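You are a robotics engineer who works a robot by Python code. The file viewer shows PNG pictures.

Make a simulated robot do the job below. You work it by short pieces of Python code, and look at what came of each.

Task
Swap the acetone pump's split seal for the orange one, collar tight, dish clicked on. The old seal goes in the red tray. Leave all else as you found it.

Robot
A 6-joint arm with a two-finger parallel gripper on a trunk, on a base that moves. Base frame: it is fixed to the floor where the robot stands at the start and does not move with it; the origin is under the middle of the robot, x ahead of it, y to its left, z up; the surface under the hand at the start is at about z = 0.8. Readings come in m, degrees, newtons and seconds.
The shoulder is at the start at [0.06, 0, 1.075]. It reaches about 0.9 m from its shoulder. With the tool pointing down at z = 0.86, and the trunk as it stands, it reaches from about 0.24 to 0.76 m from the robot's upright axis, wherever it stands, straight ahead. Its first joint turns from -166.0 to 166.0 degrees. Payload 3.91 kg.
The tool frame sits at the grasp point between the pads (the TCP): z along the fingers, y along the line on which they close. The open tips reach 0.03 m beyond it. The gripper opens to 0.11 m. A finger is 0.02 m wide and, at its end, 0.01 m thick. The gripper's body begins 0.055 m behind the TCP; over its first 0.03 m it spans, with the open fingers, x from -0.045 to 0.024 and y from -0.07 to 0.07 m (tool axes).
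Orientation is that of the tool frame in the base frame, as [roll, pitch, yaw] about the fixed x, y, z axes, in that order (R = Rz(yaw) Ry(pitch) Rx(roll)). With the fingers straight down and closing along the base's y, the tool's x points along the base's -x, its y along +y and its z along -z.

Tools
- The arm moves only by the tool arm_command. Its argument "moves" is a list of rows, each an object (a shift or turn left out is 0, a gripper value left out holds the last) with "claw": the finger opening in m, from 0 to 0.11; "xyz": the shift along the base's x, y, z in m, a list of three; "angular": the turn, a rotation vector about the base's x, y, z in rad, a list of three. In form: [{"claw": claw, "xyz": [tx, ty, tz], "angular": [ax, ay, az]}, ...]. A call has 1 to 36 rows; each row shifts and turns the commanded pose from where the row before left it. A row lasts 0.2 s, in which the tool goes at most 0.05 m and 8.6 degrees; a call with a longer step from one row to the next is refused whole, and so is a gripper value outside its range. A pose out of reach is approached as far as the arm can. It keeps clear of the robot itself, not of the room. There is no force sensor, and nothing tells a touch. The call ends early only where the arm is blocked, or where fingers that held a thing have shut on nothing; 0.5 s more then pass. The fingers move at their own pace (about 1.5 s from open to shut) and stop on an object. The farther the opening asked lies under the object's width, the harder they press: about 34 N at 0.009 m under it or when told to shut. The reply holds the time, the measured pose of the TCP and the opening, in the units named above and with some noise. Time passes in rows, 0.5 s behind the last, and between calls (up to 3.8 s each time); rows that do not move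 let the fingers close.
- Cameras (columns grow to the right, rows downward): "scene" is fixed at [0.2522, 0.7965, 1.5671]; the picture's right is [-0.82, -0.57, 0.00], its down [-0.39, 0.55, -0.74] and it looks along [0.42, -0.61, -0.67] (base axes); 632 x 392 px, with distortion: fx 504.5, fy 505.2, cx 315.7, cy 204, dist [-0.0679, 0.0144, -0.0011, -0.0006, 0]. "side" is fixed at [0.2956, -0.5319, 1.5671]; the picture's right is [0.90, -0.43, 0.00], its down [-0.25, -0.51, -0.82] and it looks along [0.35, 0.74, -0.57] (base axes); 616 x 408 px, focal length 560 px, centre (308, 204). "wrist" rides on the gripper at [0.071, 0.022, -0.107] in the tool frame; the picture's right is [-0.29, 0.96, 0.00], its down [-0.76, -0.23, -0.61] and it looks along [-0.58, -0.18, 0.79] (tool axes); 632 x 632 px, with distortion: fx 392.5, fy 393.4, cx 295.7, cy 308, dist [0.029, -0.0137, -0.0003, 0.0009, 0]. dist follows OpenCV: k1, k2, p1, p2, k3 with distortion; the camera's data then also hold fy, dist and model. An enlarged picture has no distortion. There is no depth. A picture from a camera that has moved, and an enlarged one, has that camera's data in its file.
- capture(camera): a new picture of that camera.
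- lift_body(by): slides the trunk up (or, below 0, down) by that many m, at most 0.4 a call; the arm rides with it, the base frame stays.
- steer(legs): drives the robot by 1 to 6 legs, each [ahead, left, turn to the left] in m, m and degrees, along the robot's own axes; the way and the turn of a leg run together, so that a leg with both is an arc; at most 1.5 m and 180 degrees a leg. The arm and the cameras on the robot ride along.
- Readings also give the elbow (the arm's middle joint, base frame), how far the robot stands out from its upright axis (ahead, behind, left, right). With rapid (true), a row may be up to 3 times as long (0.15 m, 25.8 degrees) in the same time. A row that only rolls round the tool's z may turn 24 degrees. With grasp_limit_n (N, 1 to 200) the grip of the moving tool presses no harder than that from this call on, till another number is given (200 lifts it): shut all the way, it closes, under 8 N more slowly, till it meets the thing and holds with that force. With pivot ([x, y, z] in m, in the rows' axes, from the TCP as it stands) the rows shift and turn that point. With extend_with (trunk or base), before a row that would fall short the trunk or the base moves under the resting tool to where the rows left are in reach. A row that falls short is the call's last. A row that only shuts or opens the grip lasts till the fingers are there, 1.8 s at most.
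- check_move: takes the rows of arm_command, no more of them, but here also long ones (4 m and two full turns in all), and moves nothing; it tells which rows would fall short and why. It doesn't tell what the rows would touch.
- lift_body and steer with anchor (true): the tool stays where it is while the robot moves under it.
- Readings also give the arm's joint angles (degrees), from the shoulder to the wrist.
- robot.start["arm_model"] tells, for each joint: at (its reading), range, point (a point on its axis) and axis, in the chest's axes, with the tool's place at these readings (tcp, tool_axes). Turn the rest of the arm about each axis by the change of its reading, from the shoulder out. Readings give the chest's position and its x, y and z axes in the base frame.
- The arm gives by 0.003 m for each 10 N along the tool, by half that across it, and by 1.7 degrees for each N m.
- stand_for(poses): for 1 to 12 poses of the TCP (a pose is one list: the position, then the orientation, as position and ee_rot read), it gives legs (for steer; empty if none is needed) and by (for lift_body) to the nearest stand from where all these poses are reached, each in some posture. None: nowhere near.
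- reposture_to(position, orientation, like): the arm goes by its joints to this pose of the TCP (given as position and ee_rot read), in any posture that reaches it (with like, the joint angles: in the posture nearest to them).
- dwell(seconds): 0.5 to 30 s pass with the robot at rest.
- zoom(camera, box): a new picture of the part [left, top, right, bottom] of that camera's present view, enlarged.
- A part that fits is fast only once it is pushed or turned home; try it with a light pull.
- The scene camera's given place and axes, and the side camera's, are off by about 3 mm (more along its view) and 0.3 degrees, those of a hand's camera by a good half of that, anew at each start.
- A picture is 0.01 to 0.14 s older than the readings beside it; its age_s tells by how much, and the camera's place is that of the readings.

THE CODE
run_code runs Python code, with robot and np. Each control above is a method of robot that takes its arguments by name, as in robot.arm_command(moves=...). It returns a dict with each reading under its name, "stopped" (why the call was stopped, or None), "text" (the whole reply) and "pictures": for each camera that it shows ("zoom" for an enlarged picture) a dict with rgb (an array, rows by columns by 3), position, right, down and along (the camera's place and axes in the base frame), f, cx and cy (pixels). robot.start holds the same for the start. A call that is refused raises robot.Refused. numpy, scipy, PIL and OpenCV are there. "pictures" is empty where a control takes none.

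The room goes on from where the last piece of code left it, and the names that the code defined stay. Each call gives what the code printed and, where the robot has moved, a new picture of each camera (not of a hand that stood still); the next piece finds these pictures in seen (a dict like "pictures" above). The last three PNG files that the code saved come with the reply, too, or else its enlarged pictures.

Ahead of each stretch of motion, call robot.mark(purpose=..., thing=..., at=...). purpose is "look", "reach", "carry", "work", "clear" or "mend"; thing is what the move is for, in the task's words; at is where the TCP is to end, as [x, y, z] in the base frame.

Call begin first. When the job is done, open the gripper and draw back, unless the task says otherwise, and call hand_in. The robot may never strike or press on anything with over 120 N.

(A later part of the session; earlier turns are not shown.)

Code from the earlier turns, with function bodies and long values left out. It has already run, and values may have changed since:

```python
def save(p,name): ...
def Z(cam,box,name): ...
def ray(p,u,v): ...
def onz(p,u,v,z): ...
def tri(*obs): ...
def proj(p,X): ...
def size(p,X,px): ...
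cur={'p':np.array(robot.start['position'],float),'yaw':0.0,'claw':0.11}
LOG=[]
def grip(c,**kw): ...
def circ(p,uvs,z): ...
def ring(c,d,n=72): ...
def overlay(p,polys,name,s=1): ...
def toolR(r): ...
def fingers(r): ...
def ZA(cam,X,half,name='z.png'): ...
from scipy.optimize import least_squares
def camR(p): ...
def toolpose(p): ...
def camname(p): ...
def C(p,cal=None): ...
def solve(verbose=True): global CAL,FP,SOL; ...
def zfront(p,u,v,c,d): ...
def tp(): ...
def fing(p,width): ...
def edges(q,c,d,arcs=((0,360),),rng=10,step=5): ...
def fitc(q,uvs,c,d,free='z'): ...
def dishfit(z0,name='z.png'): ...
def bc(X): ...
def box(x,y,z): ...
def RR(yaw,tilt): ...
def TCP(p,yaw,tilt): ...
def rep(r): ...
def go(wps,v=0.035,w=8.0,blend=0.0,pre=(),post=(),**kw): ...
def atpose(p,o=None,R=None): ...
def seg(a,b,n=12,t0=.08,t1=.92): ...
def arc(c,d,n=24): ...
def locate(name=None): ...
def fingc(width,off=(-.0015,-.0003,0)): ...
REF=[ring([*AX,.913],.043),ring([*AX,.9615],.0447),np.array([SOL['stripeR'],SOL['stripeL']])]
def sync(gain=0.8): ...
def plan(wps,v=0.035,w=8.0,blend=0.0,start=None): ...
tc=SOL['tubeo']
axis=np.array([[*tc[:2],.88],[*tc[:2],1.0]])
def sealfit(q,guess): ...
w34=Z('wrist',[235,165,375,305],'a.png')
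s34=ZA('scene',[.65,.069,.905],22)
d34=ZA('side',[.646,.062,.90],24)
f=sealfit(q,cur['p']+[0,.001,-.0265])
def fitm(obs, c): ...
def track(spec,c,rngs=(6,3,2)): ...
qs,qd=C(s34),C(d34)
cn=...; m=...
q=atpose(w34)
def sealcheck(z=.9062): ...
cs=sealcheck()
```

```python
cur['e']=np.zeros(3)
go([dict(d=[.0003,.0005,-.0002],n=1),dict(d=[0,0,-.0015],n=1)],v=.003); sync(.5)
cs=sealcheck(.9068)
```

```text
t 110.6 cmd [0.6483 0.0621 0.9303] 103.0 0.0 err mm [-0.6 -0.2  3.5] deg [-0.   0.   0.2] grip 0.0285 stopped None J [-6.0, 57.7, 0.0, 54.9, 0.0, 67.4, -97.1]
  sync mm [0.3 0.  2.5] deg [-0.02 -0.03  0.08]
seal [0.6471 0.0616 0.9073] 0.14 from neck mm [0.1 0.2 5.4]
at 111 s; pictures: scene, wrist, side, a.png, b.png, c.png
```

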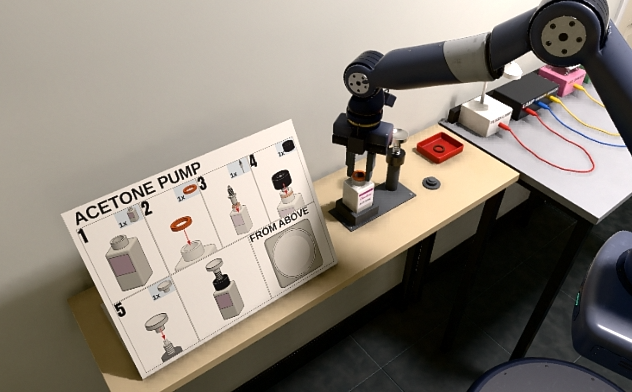

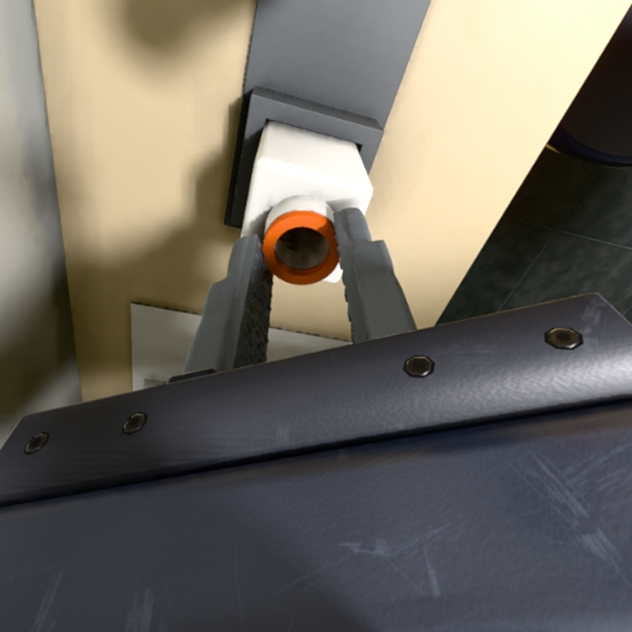

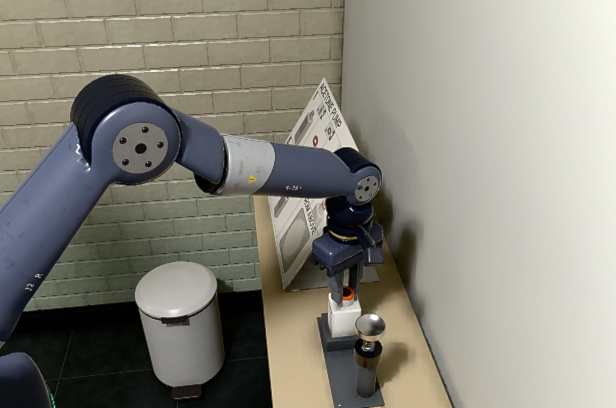

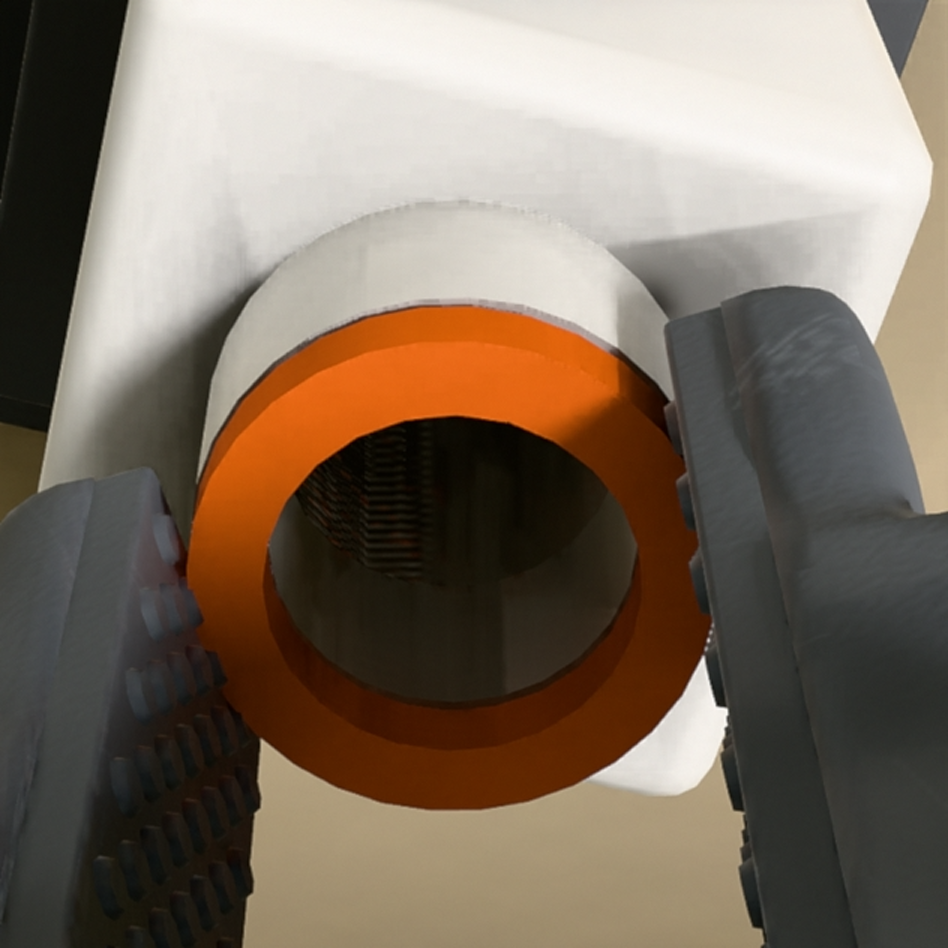

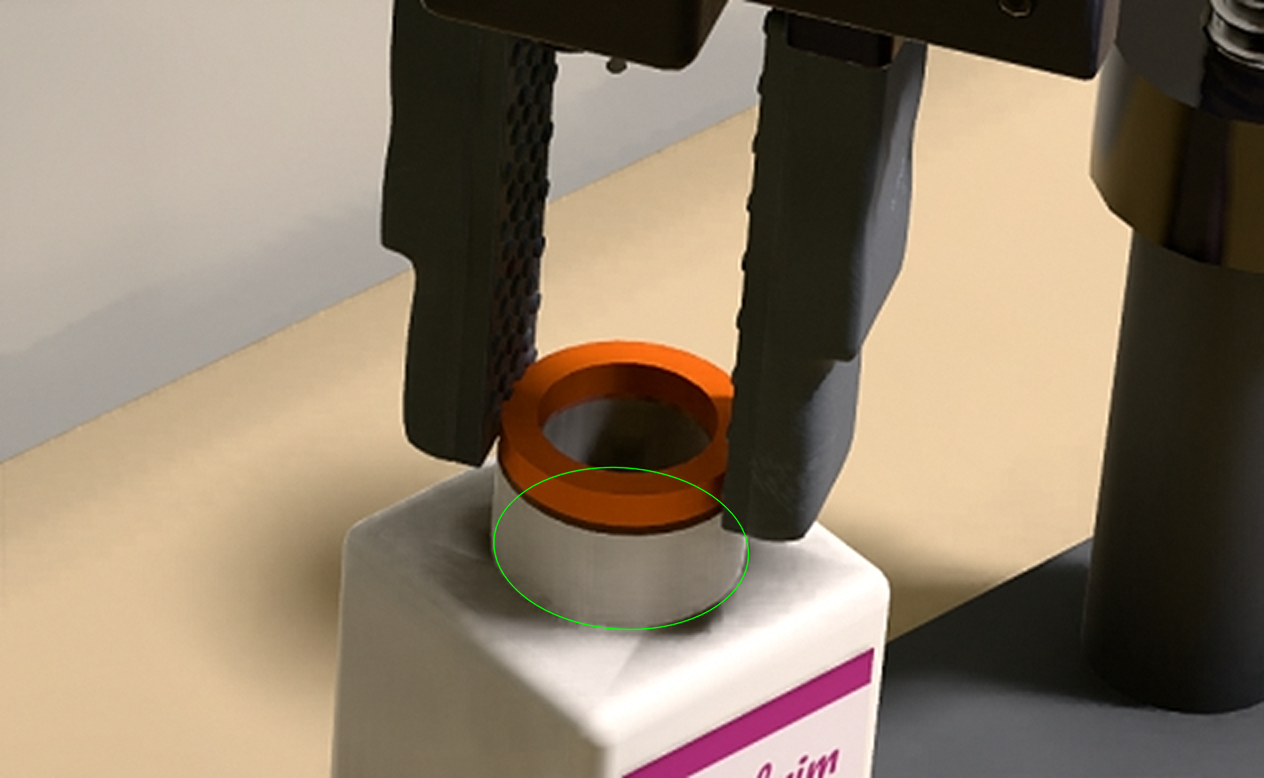

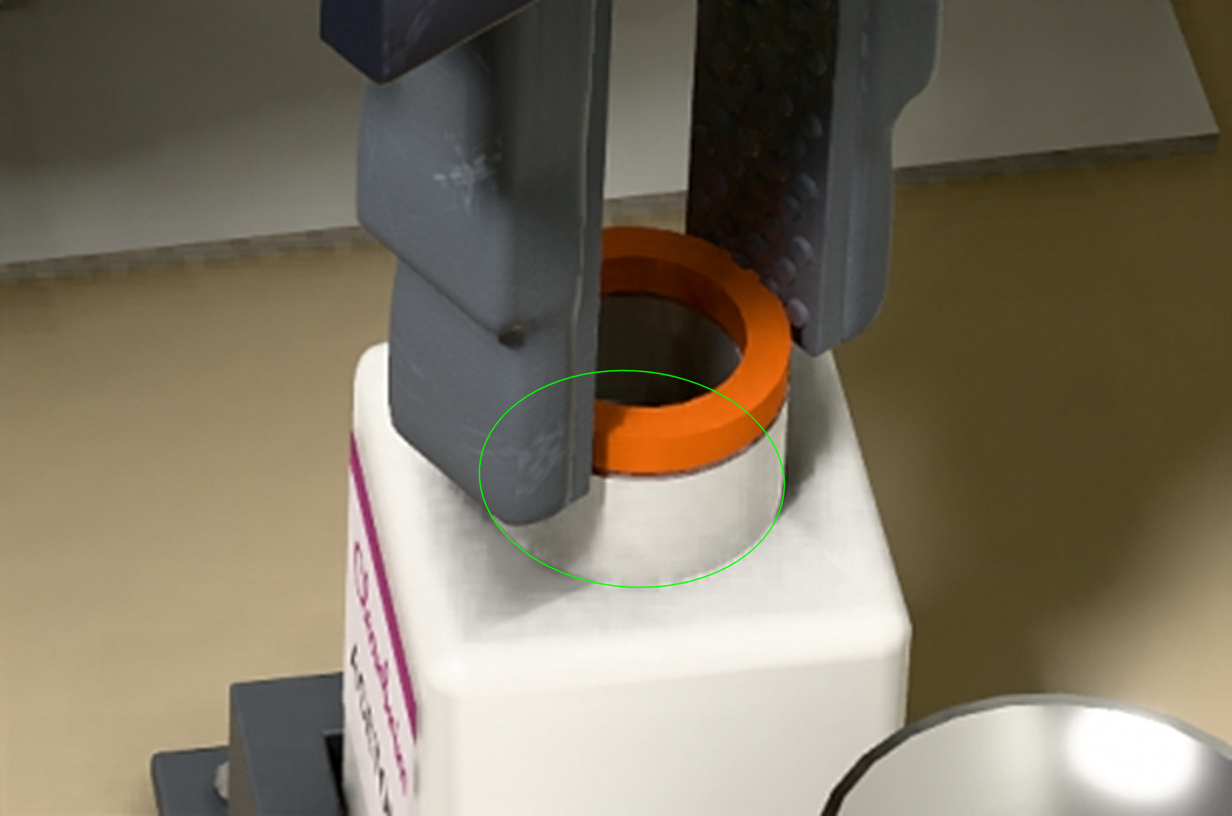

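```python
robot.mark(purpose='clear',thing='orange seal',at=list(cur['p']))
grip(0.044); sync()
cs=sealcheck(.9065)
```

```text
t 111.6 cmd [0.6485 0.0621 0.9315] 103.0 0.0 err mm [-0.3 -0.1 -1.7] deg [-0.   0.   0.2] grip 0.0442 stopped None J [-6.0, 57.9, 0.0, 55.0, 0.0, 67.1, -97.1]
  sync mm [ 0.3  0.  -1.5] deg [0.01 0.01 0.13]
seal [0.6473 0.0616 0.9063] 0.14 from neck mm [0.3 0.2 4.5]
at 112 s; pictures: scene, wrist, side, a.png, b.png, c.png
```

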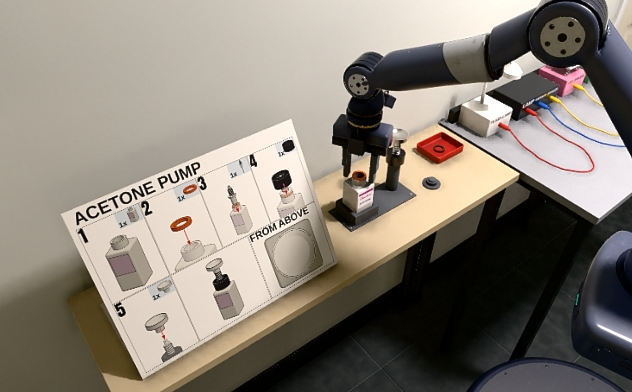

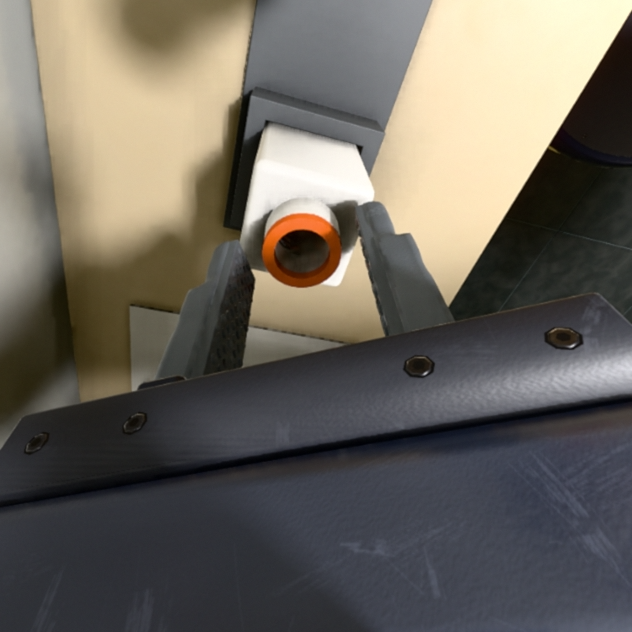

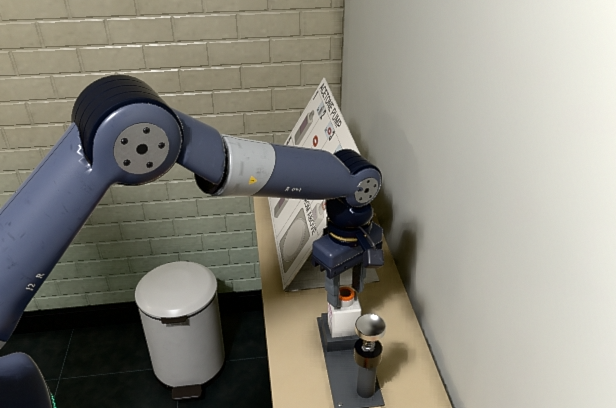

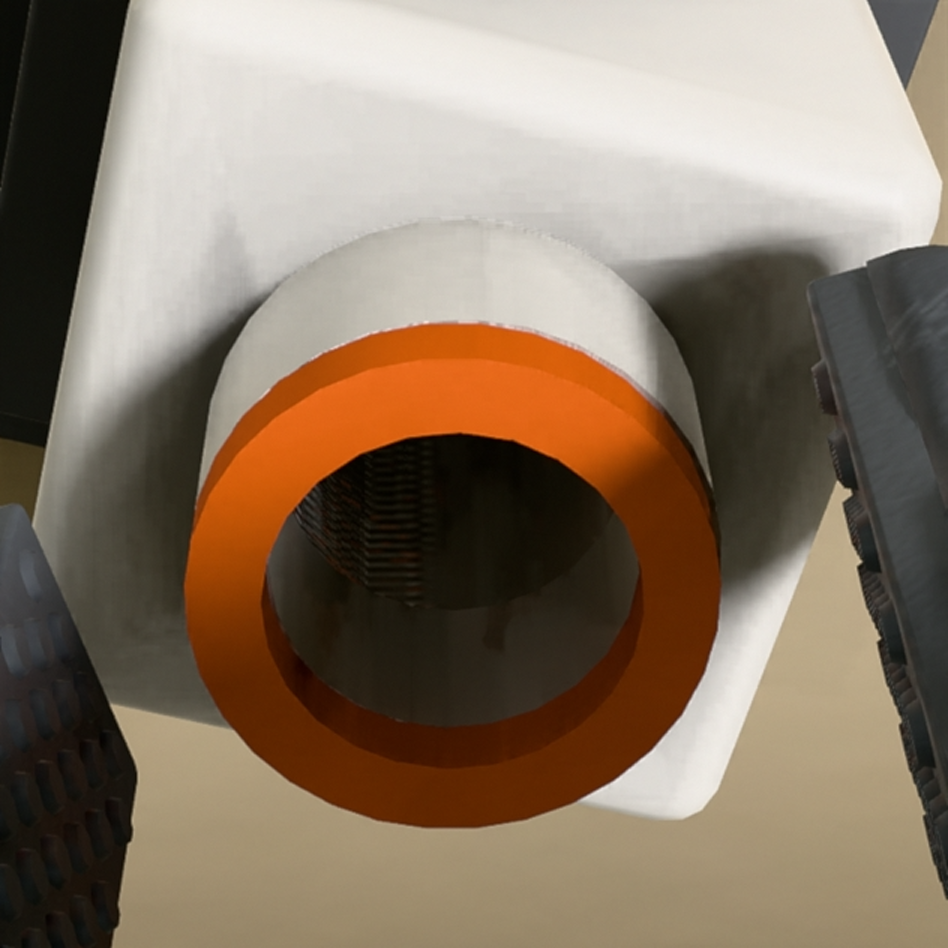

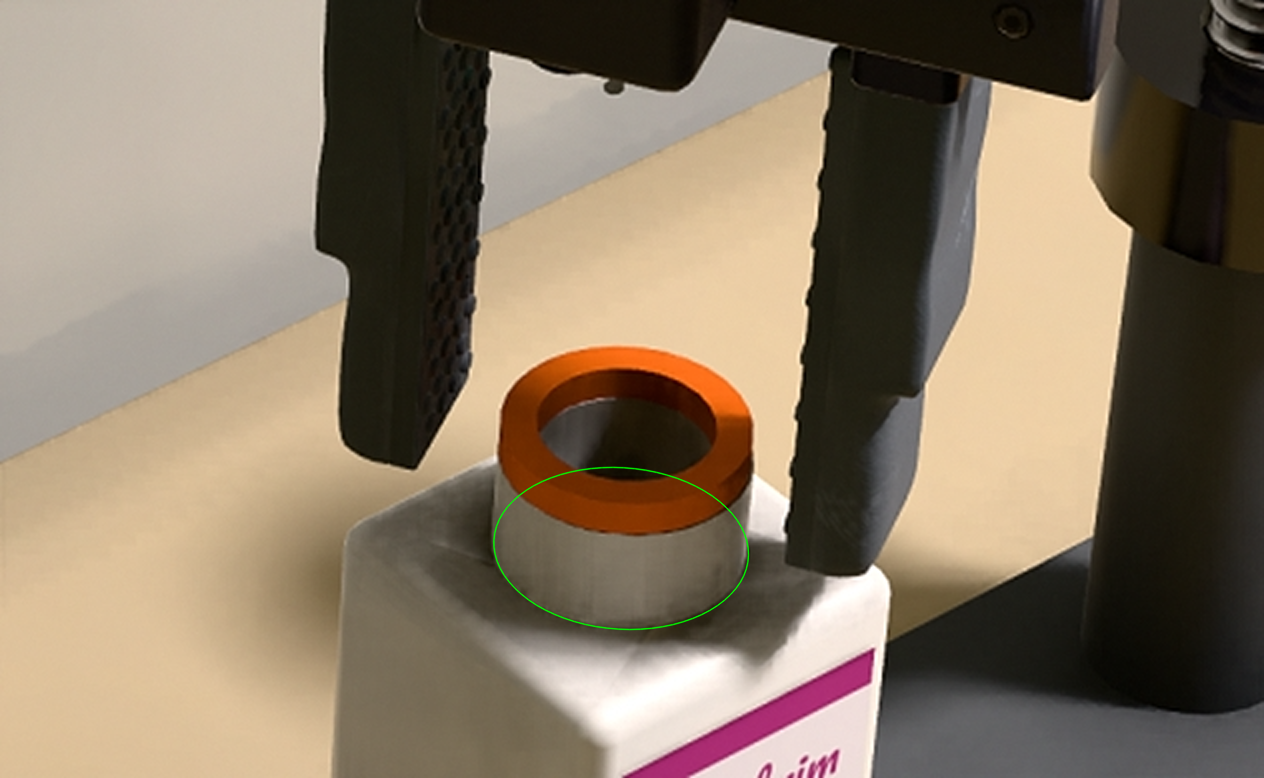

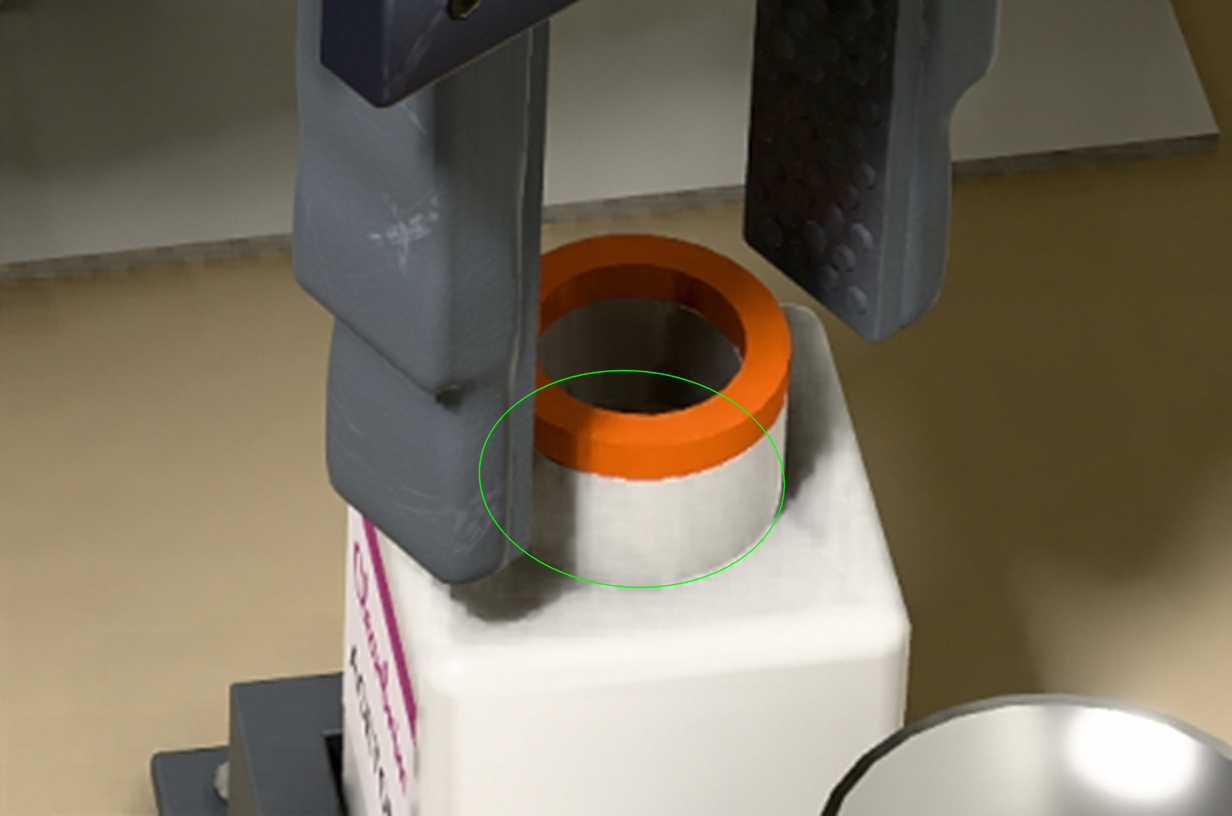

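```python
SEAL=cs.copy()
robot.mark(purpose='reach',thing='pump with collar and dish',at=[.6248,-.0555,.955])
go([dict(z=.945,v=.012),dict(p=[.645,.045,.998],claw=.055),dict(p=[.6255,-.052,1.002],claw=.064),dict(p=[.6248,-.0555,.99],v=.015),dict(z=.955,v=.015)],v=.028,blend=1.4); sync()
w35=Z('wrist',[150,100,450,400],'z.png');q=atpose(w35)
overlay(q,[ring([*cur['p'][:2],.9535],.0447)],'a.png',1.5)
s35=ZA('scene',[.628,-.05,.925],30);overlay(C(s35),[axis,ring([*tc[:2],.9538],.0447)],'b.png',2)
```

```text
t 114.5 cmd [ 0.6248 -0.0555  0.955 ] 103.0 0.0 err mm [-1.5 -2.4  0.1] deg [-0.   0.1  0.1] grip 0.065 stopped None J [5.8, 52.2, 0.0, 61.1, 0.1, 66.7, -108.9]
  sync mm [-0.9 -1.5  0.7] deg [0.07 0.09 0.06]
at 114 s; pictures: scene, wrist, side, a.png, z.png, b.png
```

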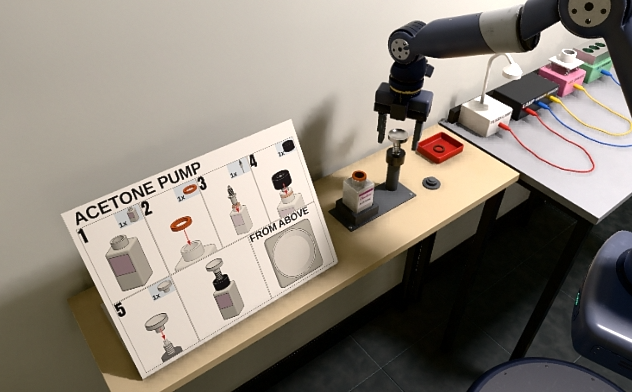

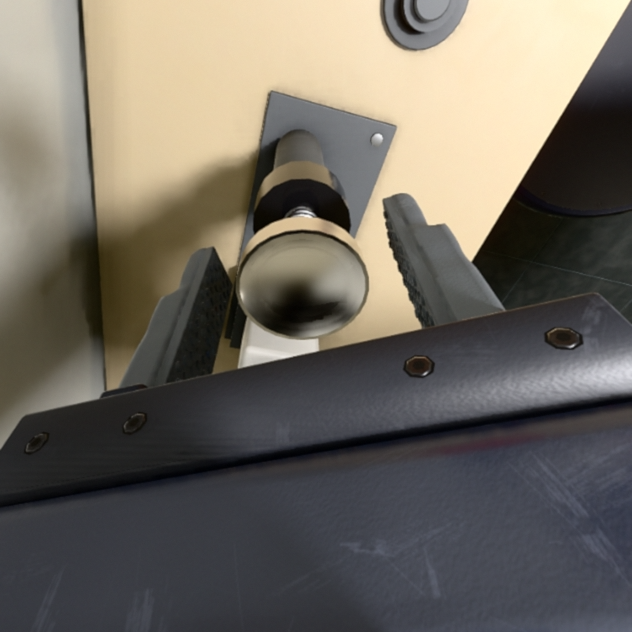

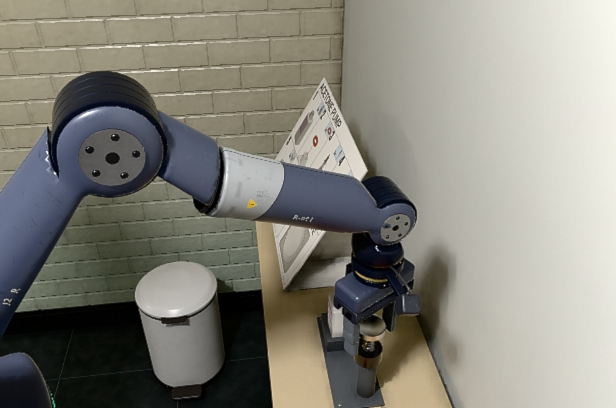

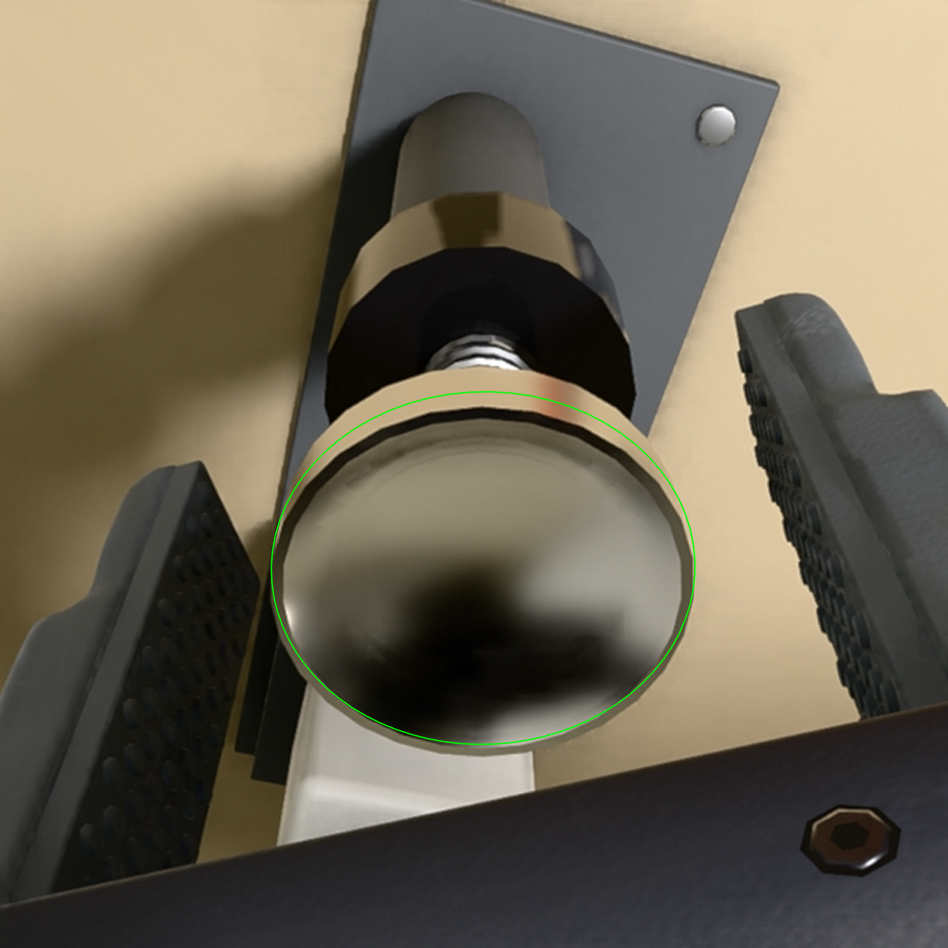

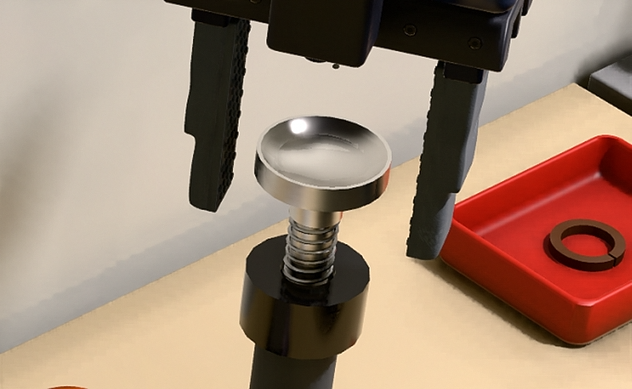

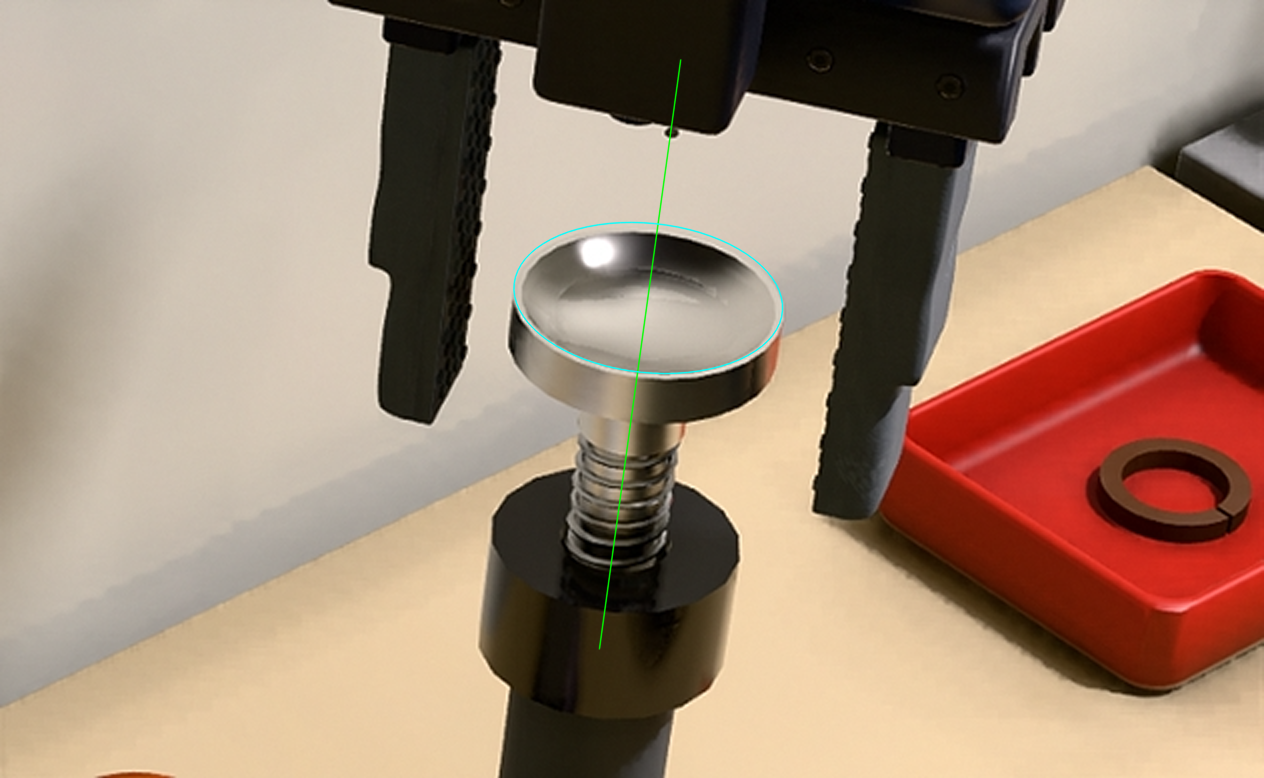

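```python
go([dict(d=[0.0001,.0016,0],claw=.052)],post=[{'claw':0.0}],grasp_limit_n=200); sync(.5)
assert .042<LOG[-1]['grip_width']<.045
robot.mark(purpose='carry',thing='pump with collar and dish',at=[.6487,.063,.963])
go([dict(d=[0,0,.025],v=.012),dict(z=1.074,v=.022),dict(p=[.6487,.063,1.076],v=.025),dict(z=1.014,v=.014)],blend=1.5); sync(.5)
def pumpcheck(zc):
    s=ZA('scene',[.65,.069,.925],24);d=ZA('side',[.646,.062,.925],28);qs,qd=C(s),C(d)
    ax=np.array([[*SEAL[:2],.89],[*SEAL[:2],1.02]])
    for p,n in((qs,'b.png'),(qd,'c.png')): overlay(p,[ax,ring([*SEAL[:2],zc],.043),ring(SEAL,.0301)],n,2)
    return qs,qd
qs,qd=pumpcheck(.9125+cur['p'][2]-.9635)
```

```text
t 115.9 cmd [ 0.6242 -0.0551  0.9555] 103.0 0.0 err mm [-0.2 -1.1 -0.1] deg [0.3 0.1 0.1] grip 0.043 stopped None J [5.8, 52.1, 0.0, 61.2, 0.3, 66.6, -109.0]
  sync mm [ 0.8 -1.   0. ] deg [0.28 0.   0.07]
t 119.8 cmd [0.6487 0.063  1.014 ] 103.0 0.0 err mm [-0.8  2.1 -0.2] deg [0.1 0.  0.1] grip 0.043 stopped None J [-6.1, 52.1, 0.0, 50.5, 0.1, 77.3, -97.0]
  sync mm [-1.   1.7 -0.4] deg [0.16 0.01 0.11]
at 120 s; pictures: scene, wrist, side, z.png, b.png, c.png
```

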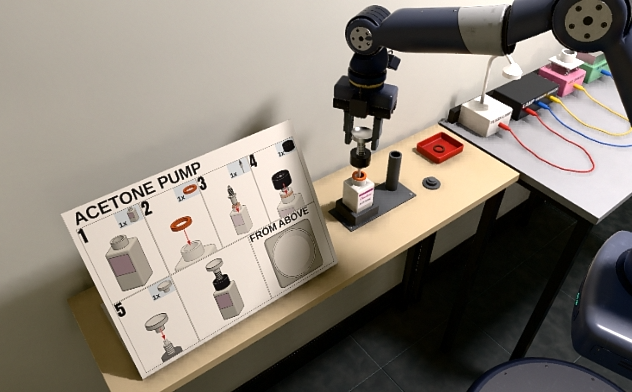

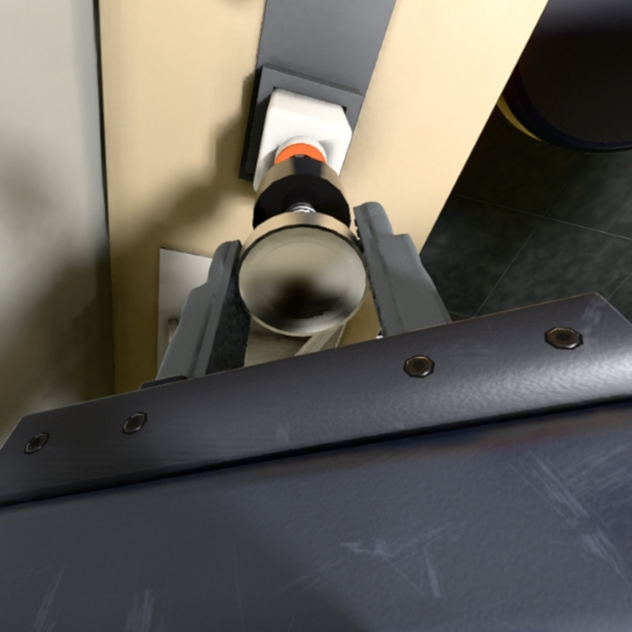

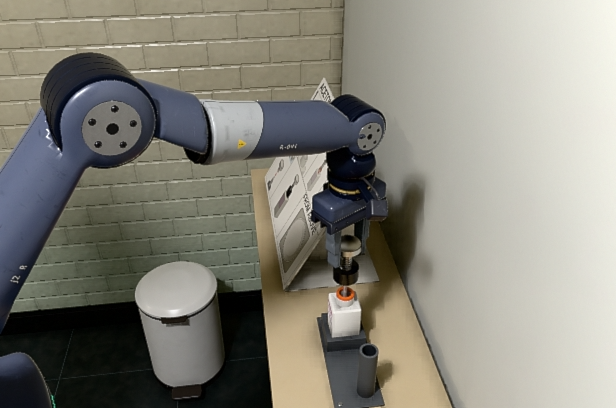

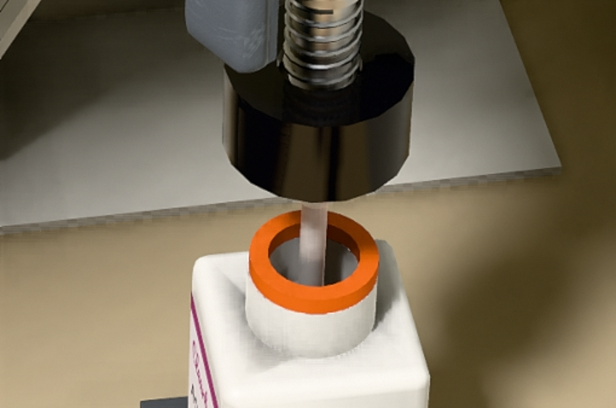

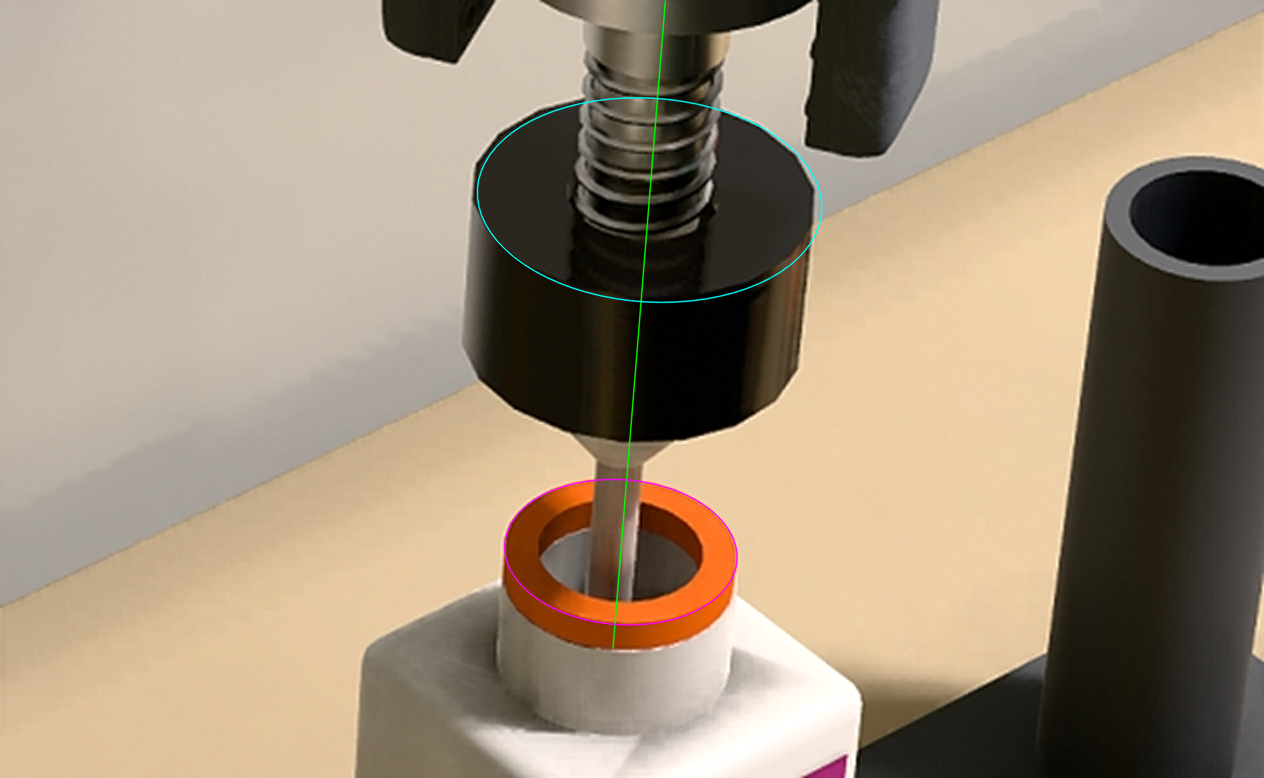

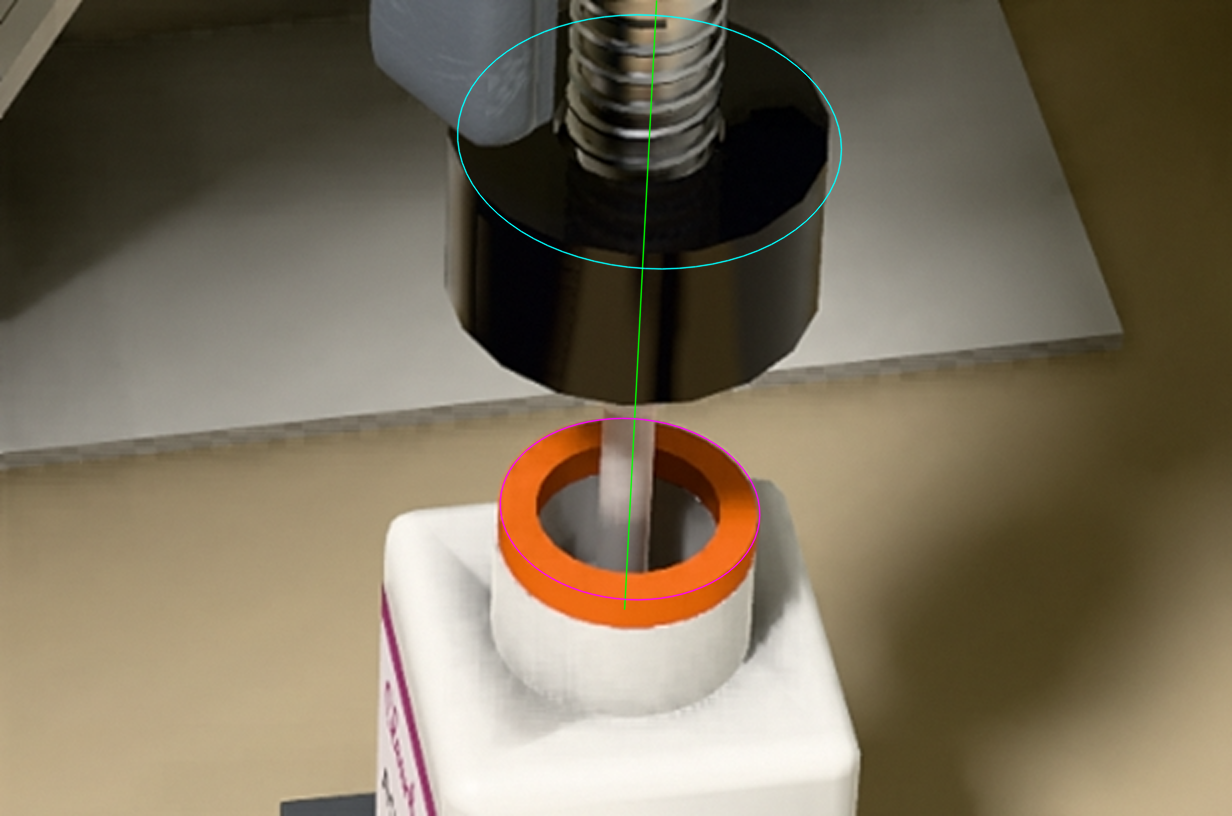

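```python
cur['e']=np.zeros(3)
go([dict(d=[-.0002,-.0015,-.008]),dict(d=[0,0,-.008])],v=.008); sync(.3)
qs,qd=pumpcheck(.9133+cur['p'][2]-.9635)
```

```text
t 121.0 cmd [0.648  0.0623 0.9978] 103.0 0.0 err mm [0.  0.3 1.5] deg [0.1 0.  0.1] grip 0.043 stopped None J [-6.0, 52.9, 0.0, 51.7, 0.1, 75.3, -97.1]
  sync mm [0.3 0.4 1.4] deg [0.1  0.03 0.04]
at 121 s; pictures: scene, wrist, side, z.png, b.png, c.png
```

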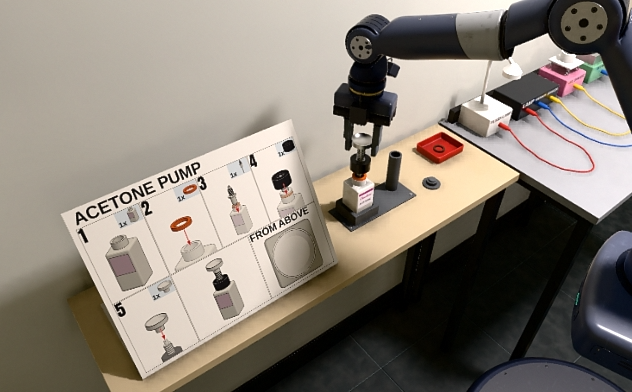

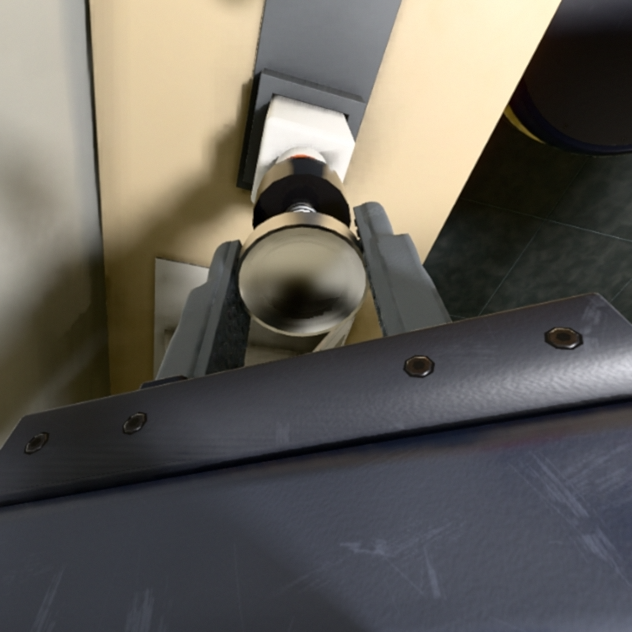

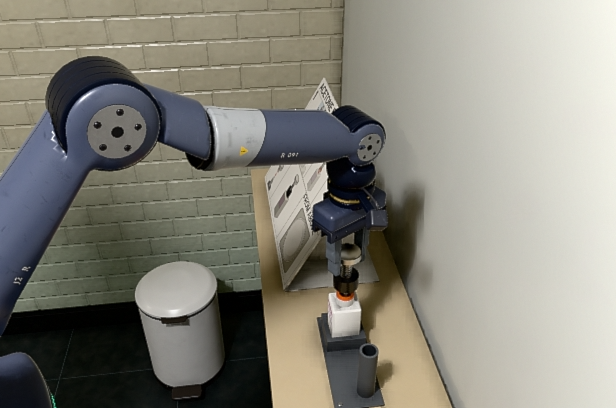

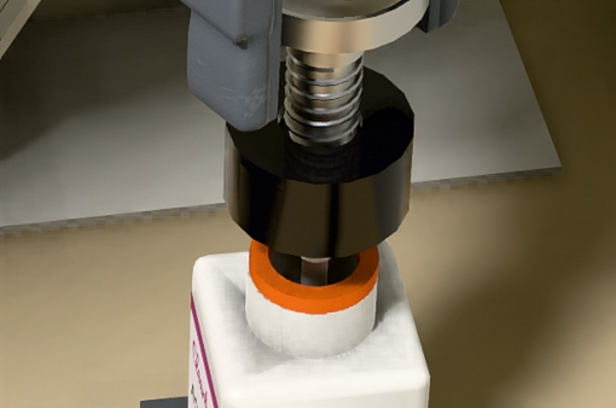

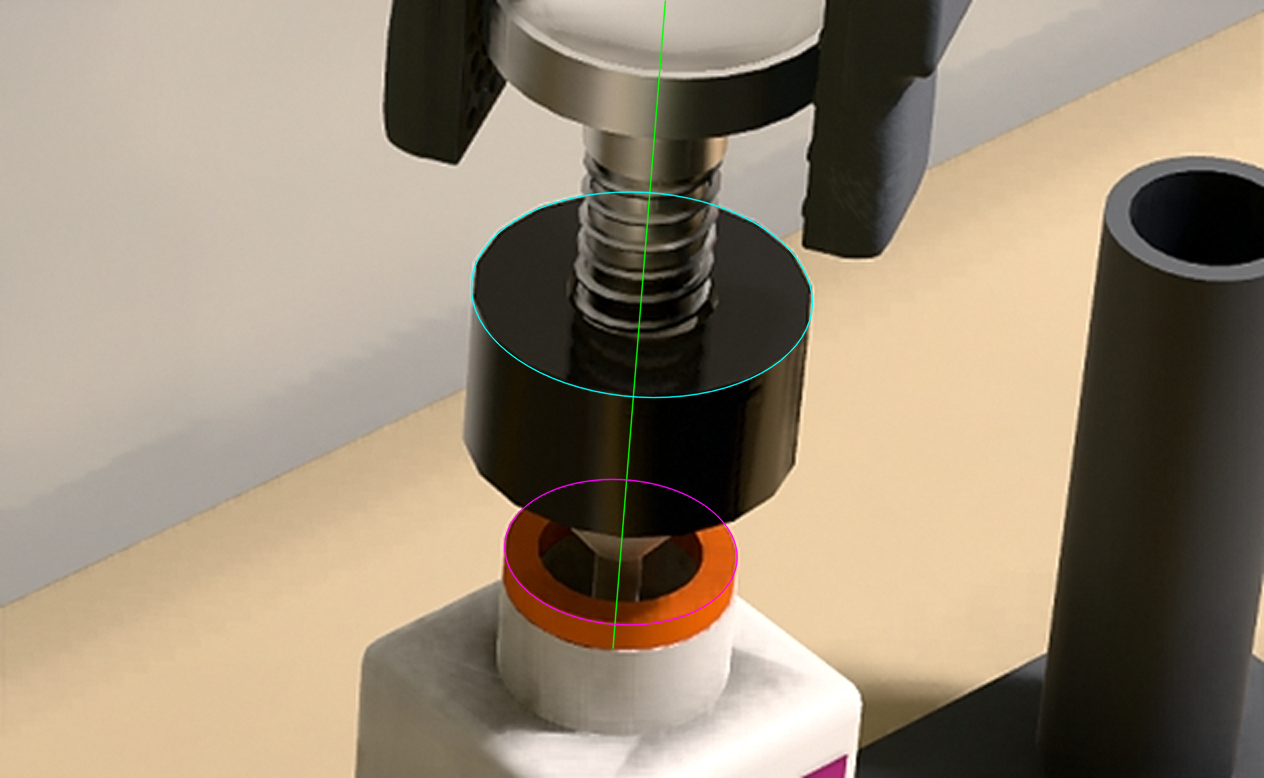

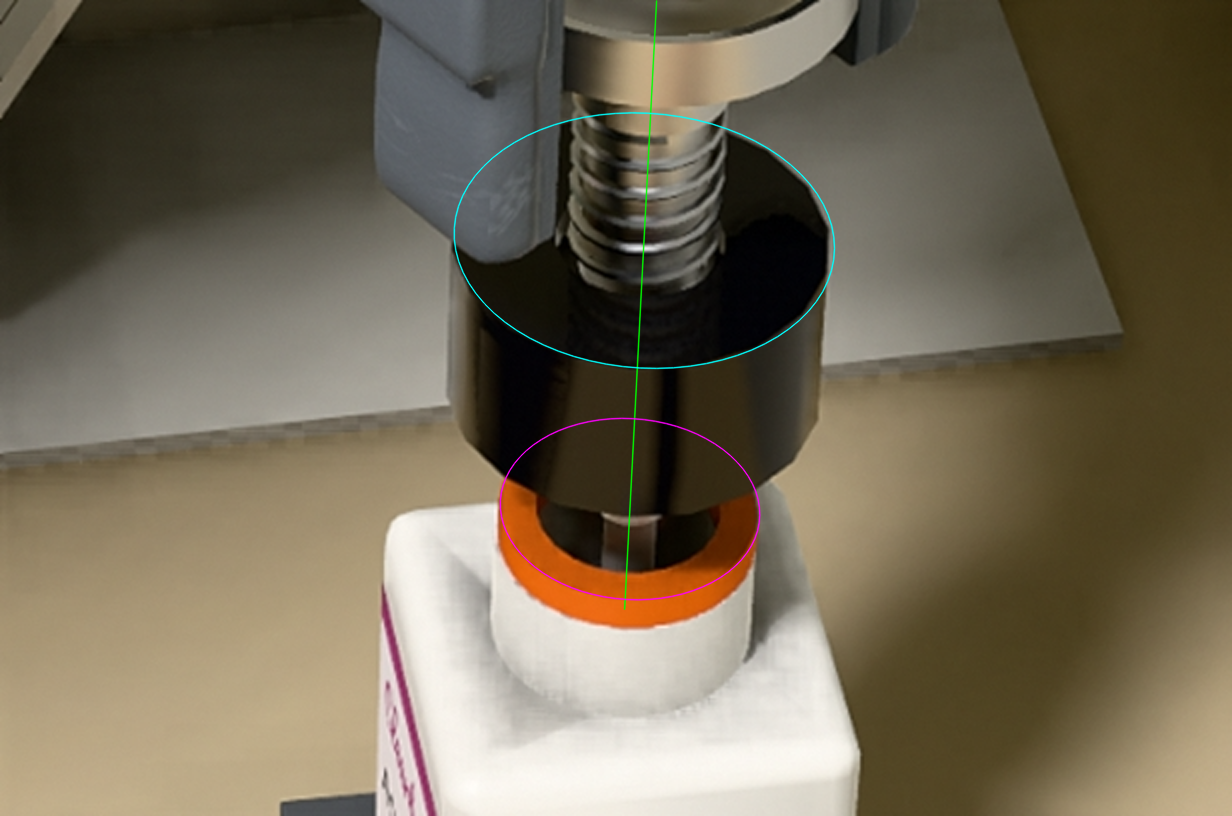

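```python
cur['e']=np.zeros(3)
go([dict(d=[-.0001,0,-.028],v=.007),dict(d=[0,0,-.009],v=.004)]); 
p0=cur['p'].copy(); sync(0)
w36=Z('wrist',[150,100,450,400],'z.png')
s36=ZA('scene',[.65,.069,.92],30);d36=ZA('side',[.646,.062,.925],30)
save(w36,'a.png');overlay(C(s36),REF,'b.png',2);overlay(C(d36),REF,'c.png',2)
```

```text
t 123.1 cmd [0.648  0.0624 0.9613] 103.0 0.0 err mm [-0.3  0.1  2.9] deg [ 0.  -0.1  0.1] grip 0.043 stopped None J [-6.0, 55.2, 0.0, 53.8, 0.1, 70.7, -97.1]
  sync mm [0.5 0.  3.2] deg [ 0.06 -0.04  0.07]
at 123 s; pictures: scene, wrist, side, a.png, b.png, c.png
```

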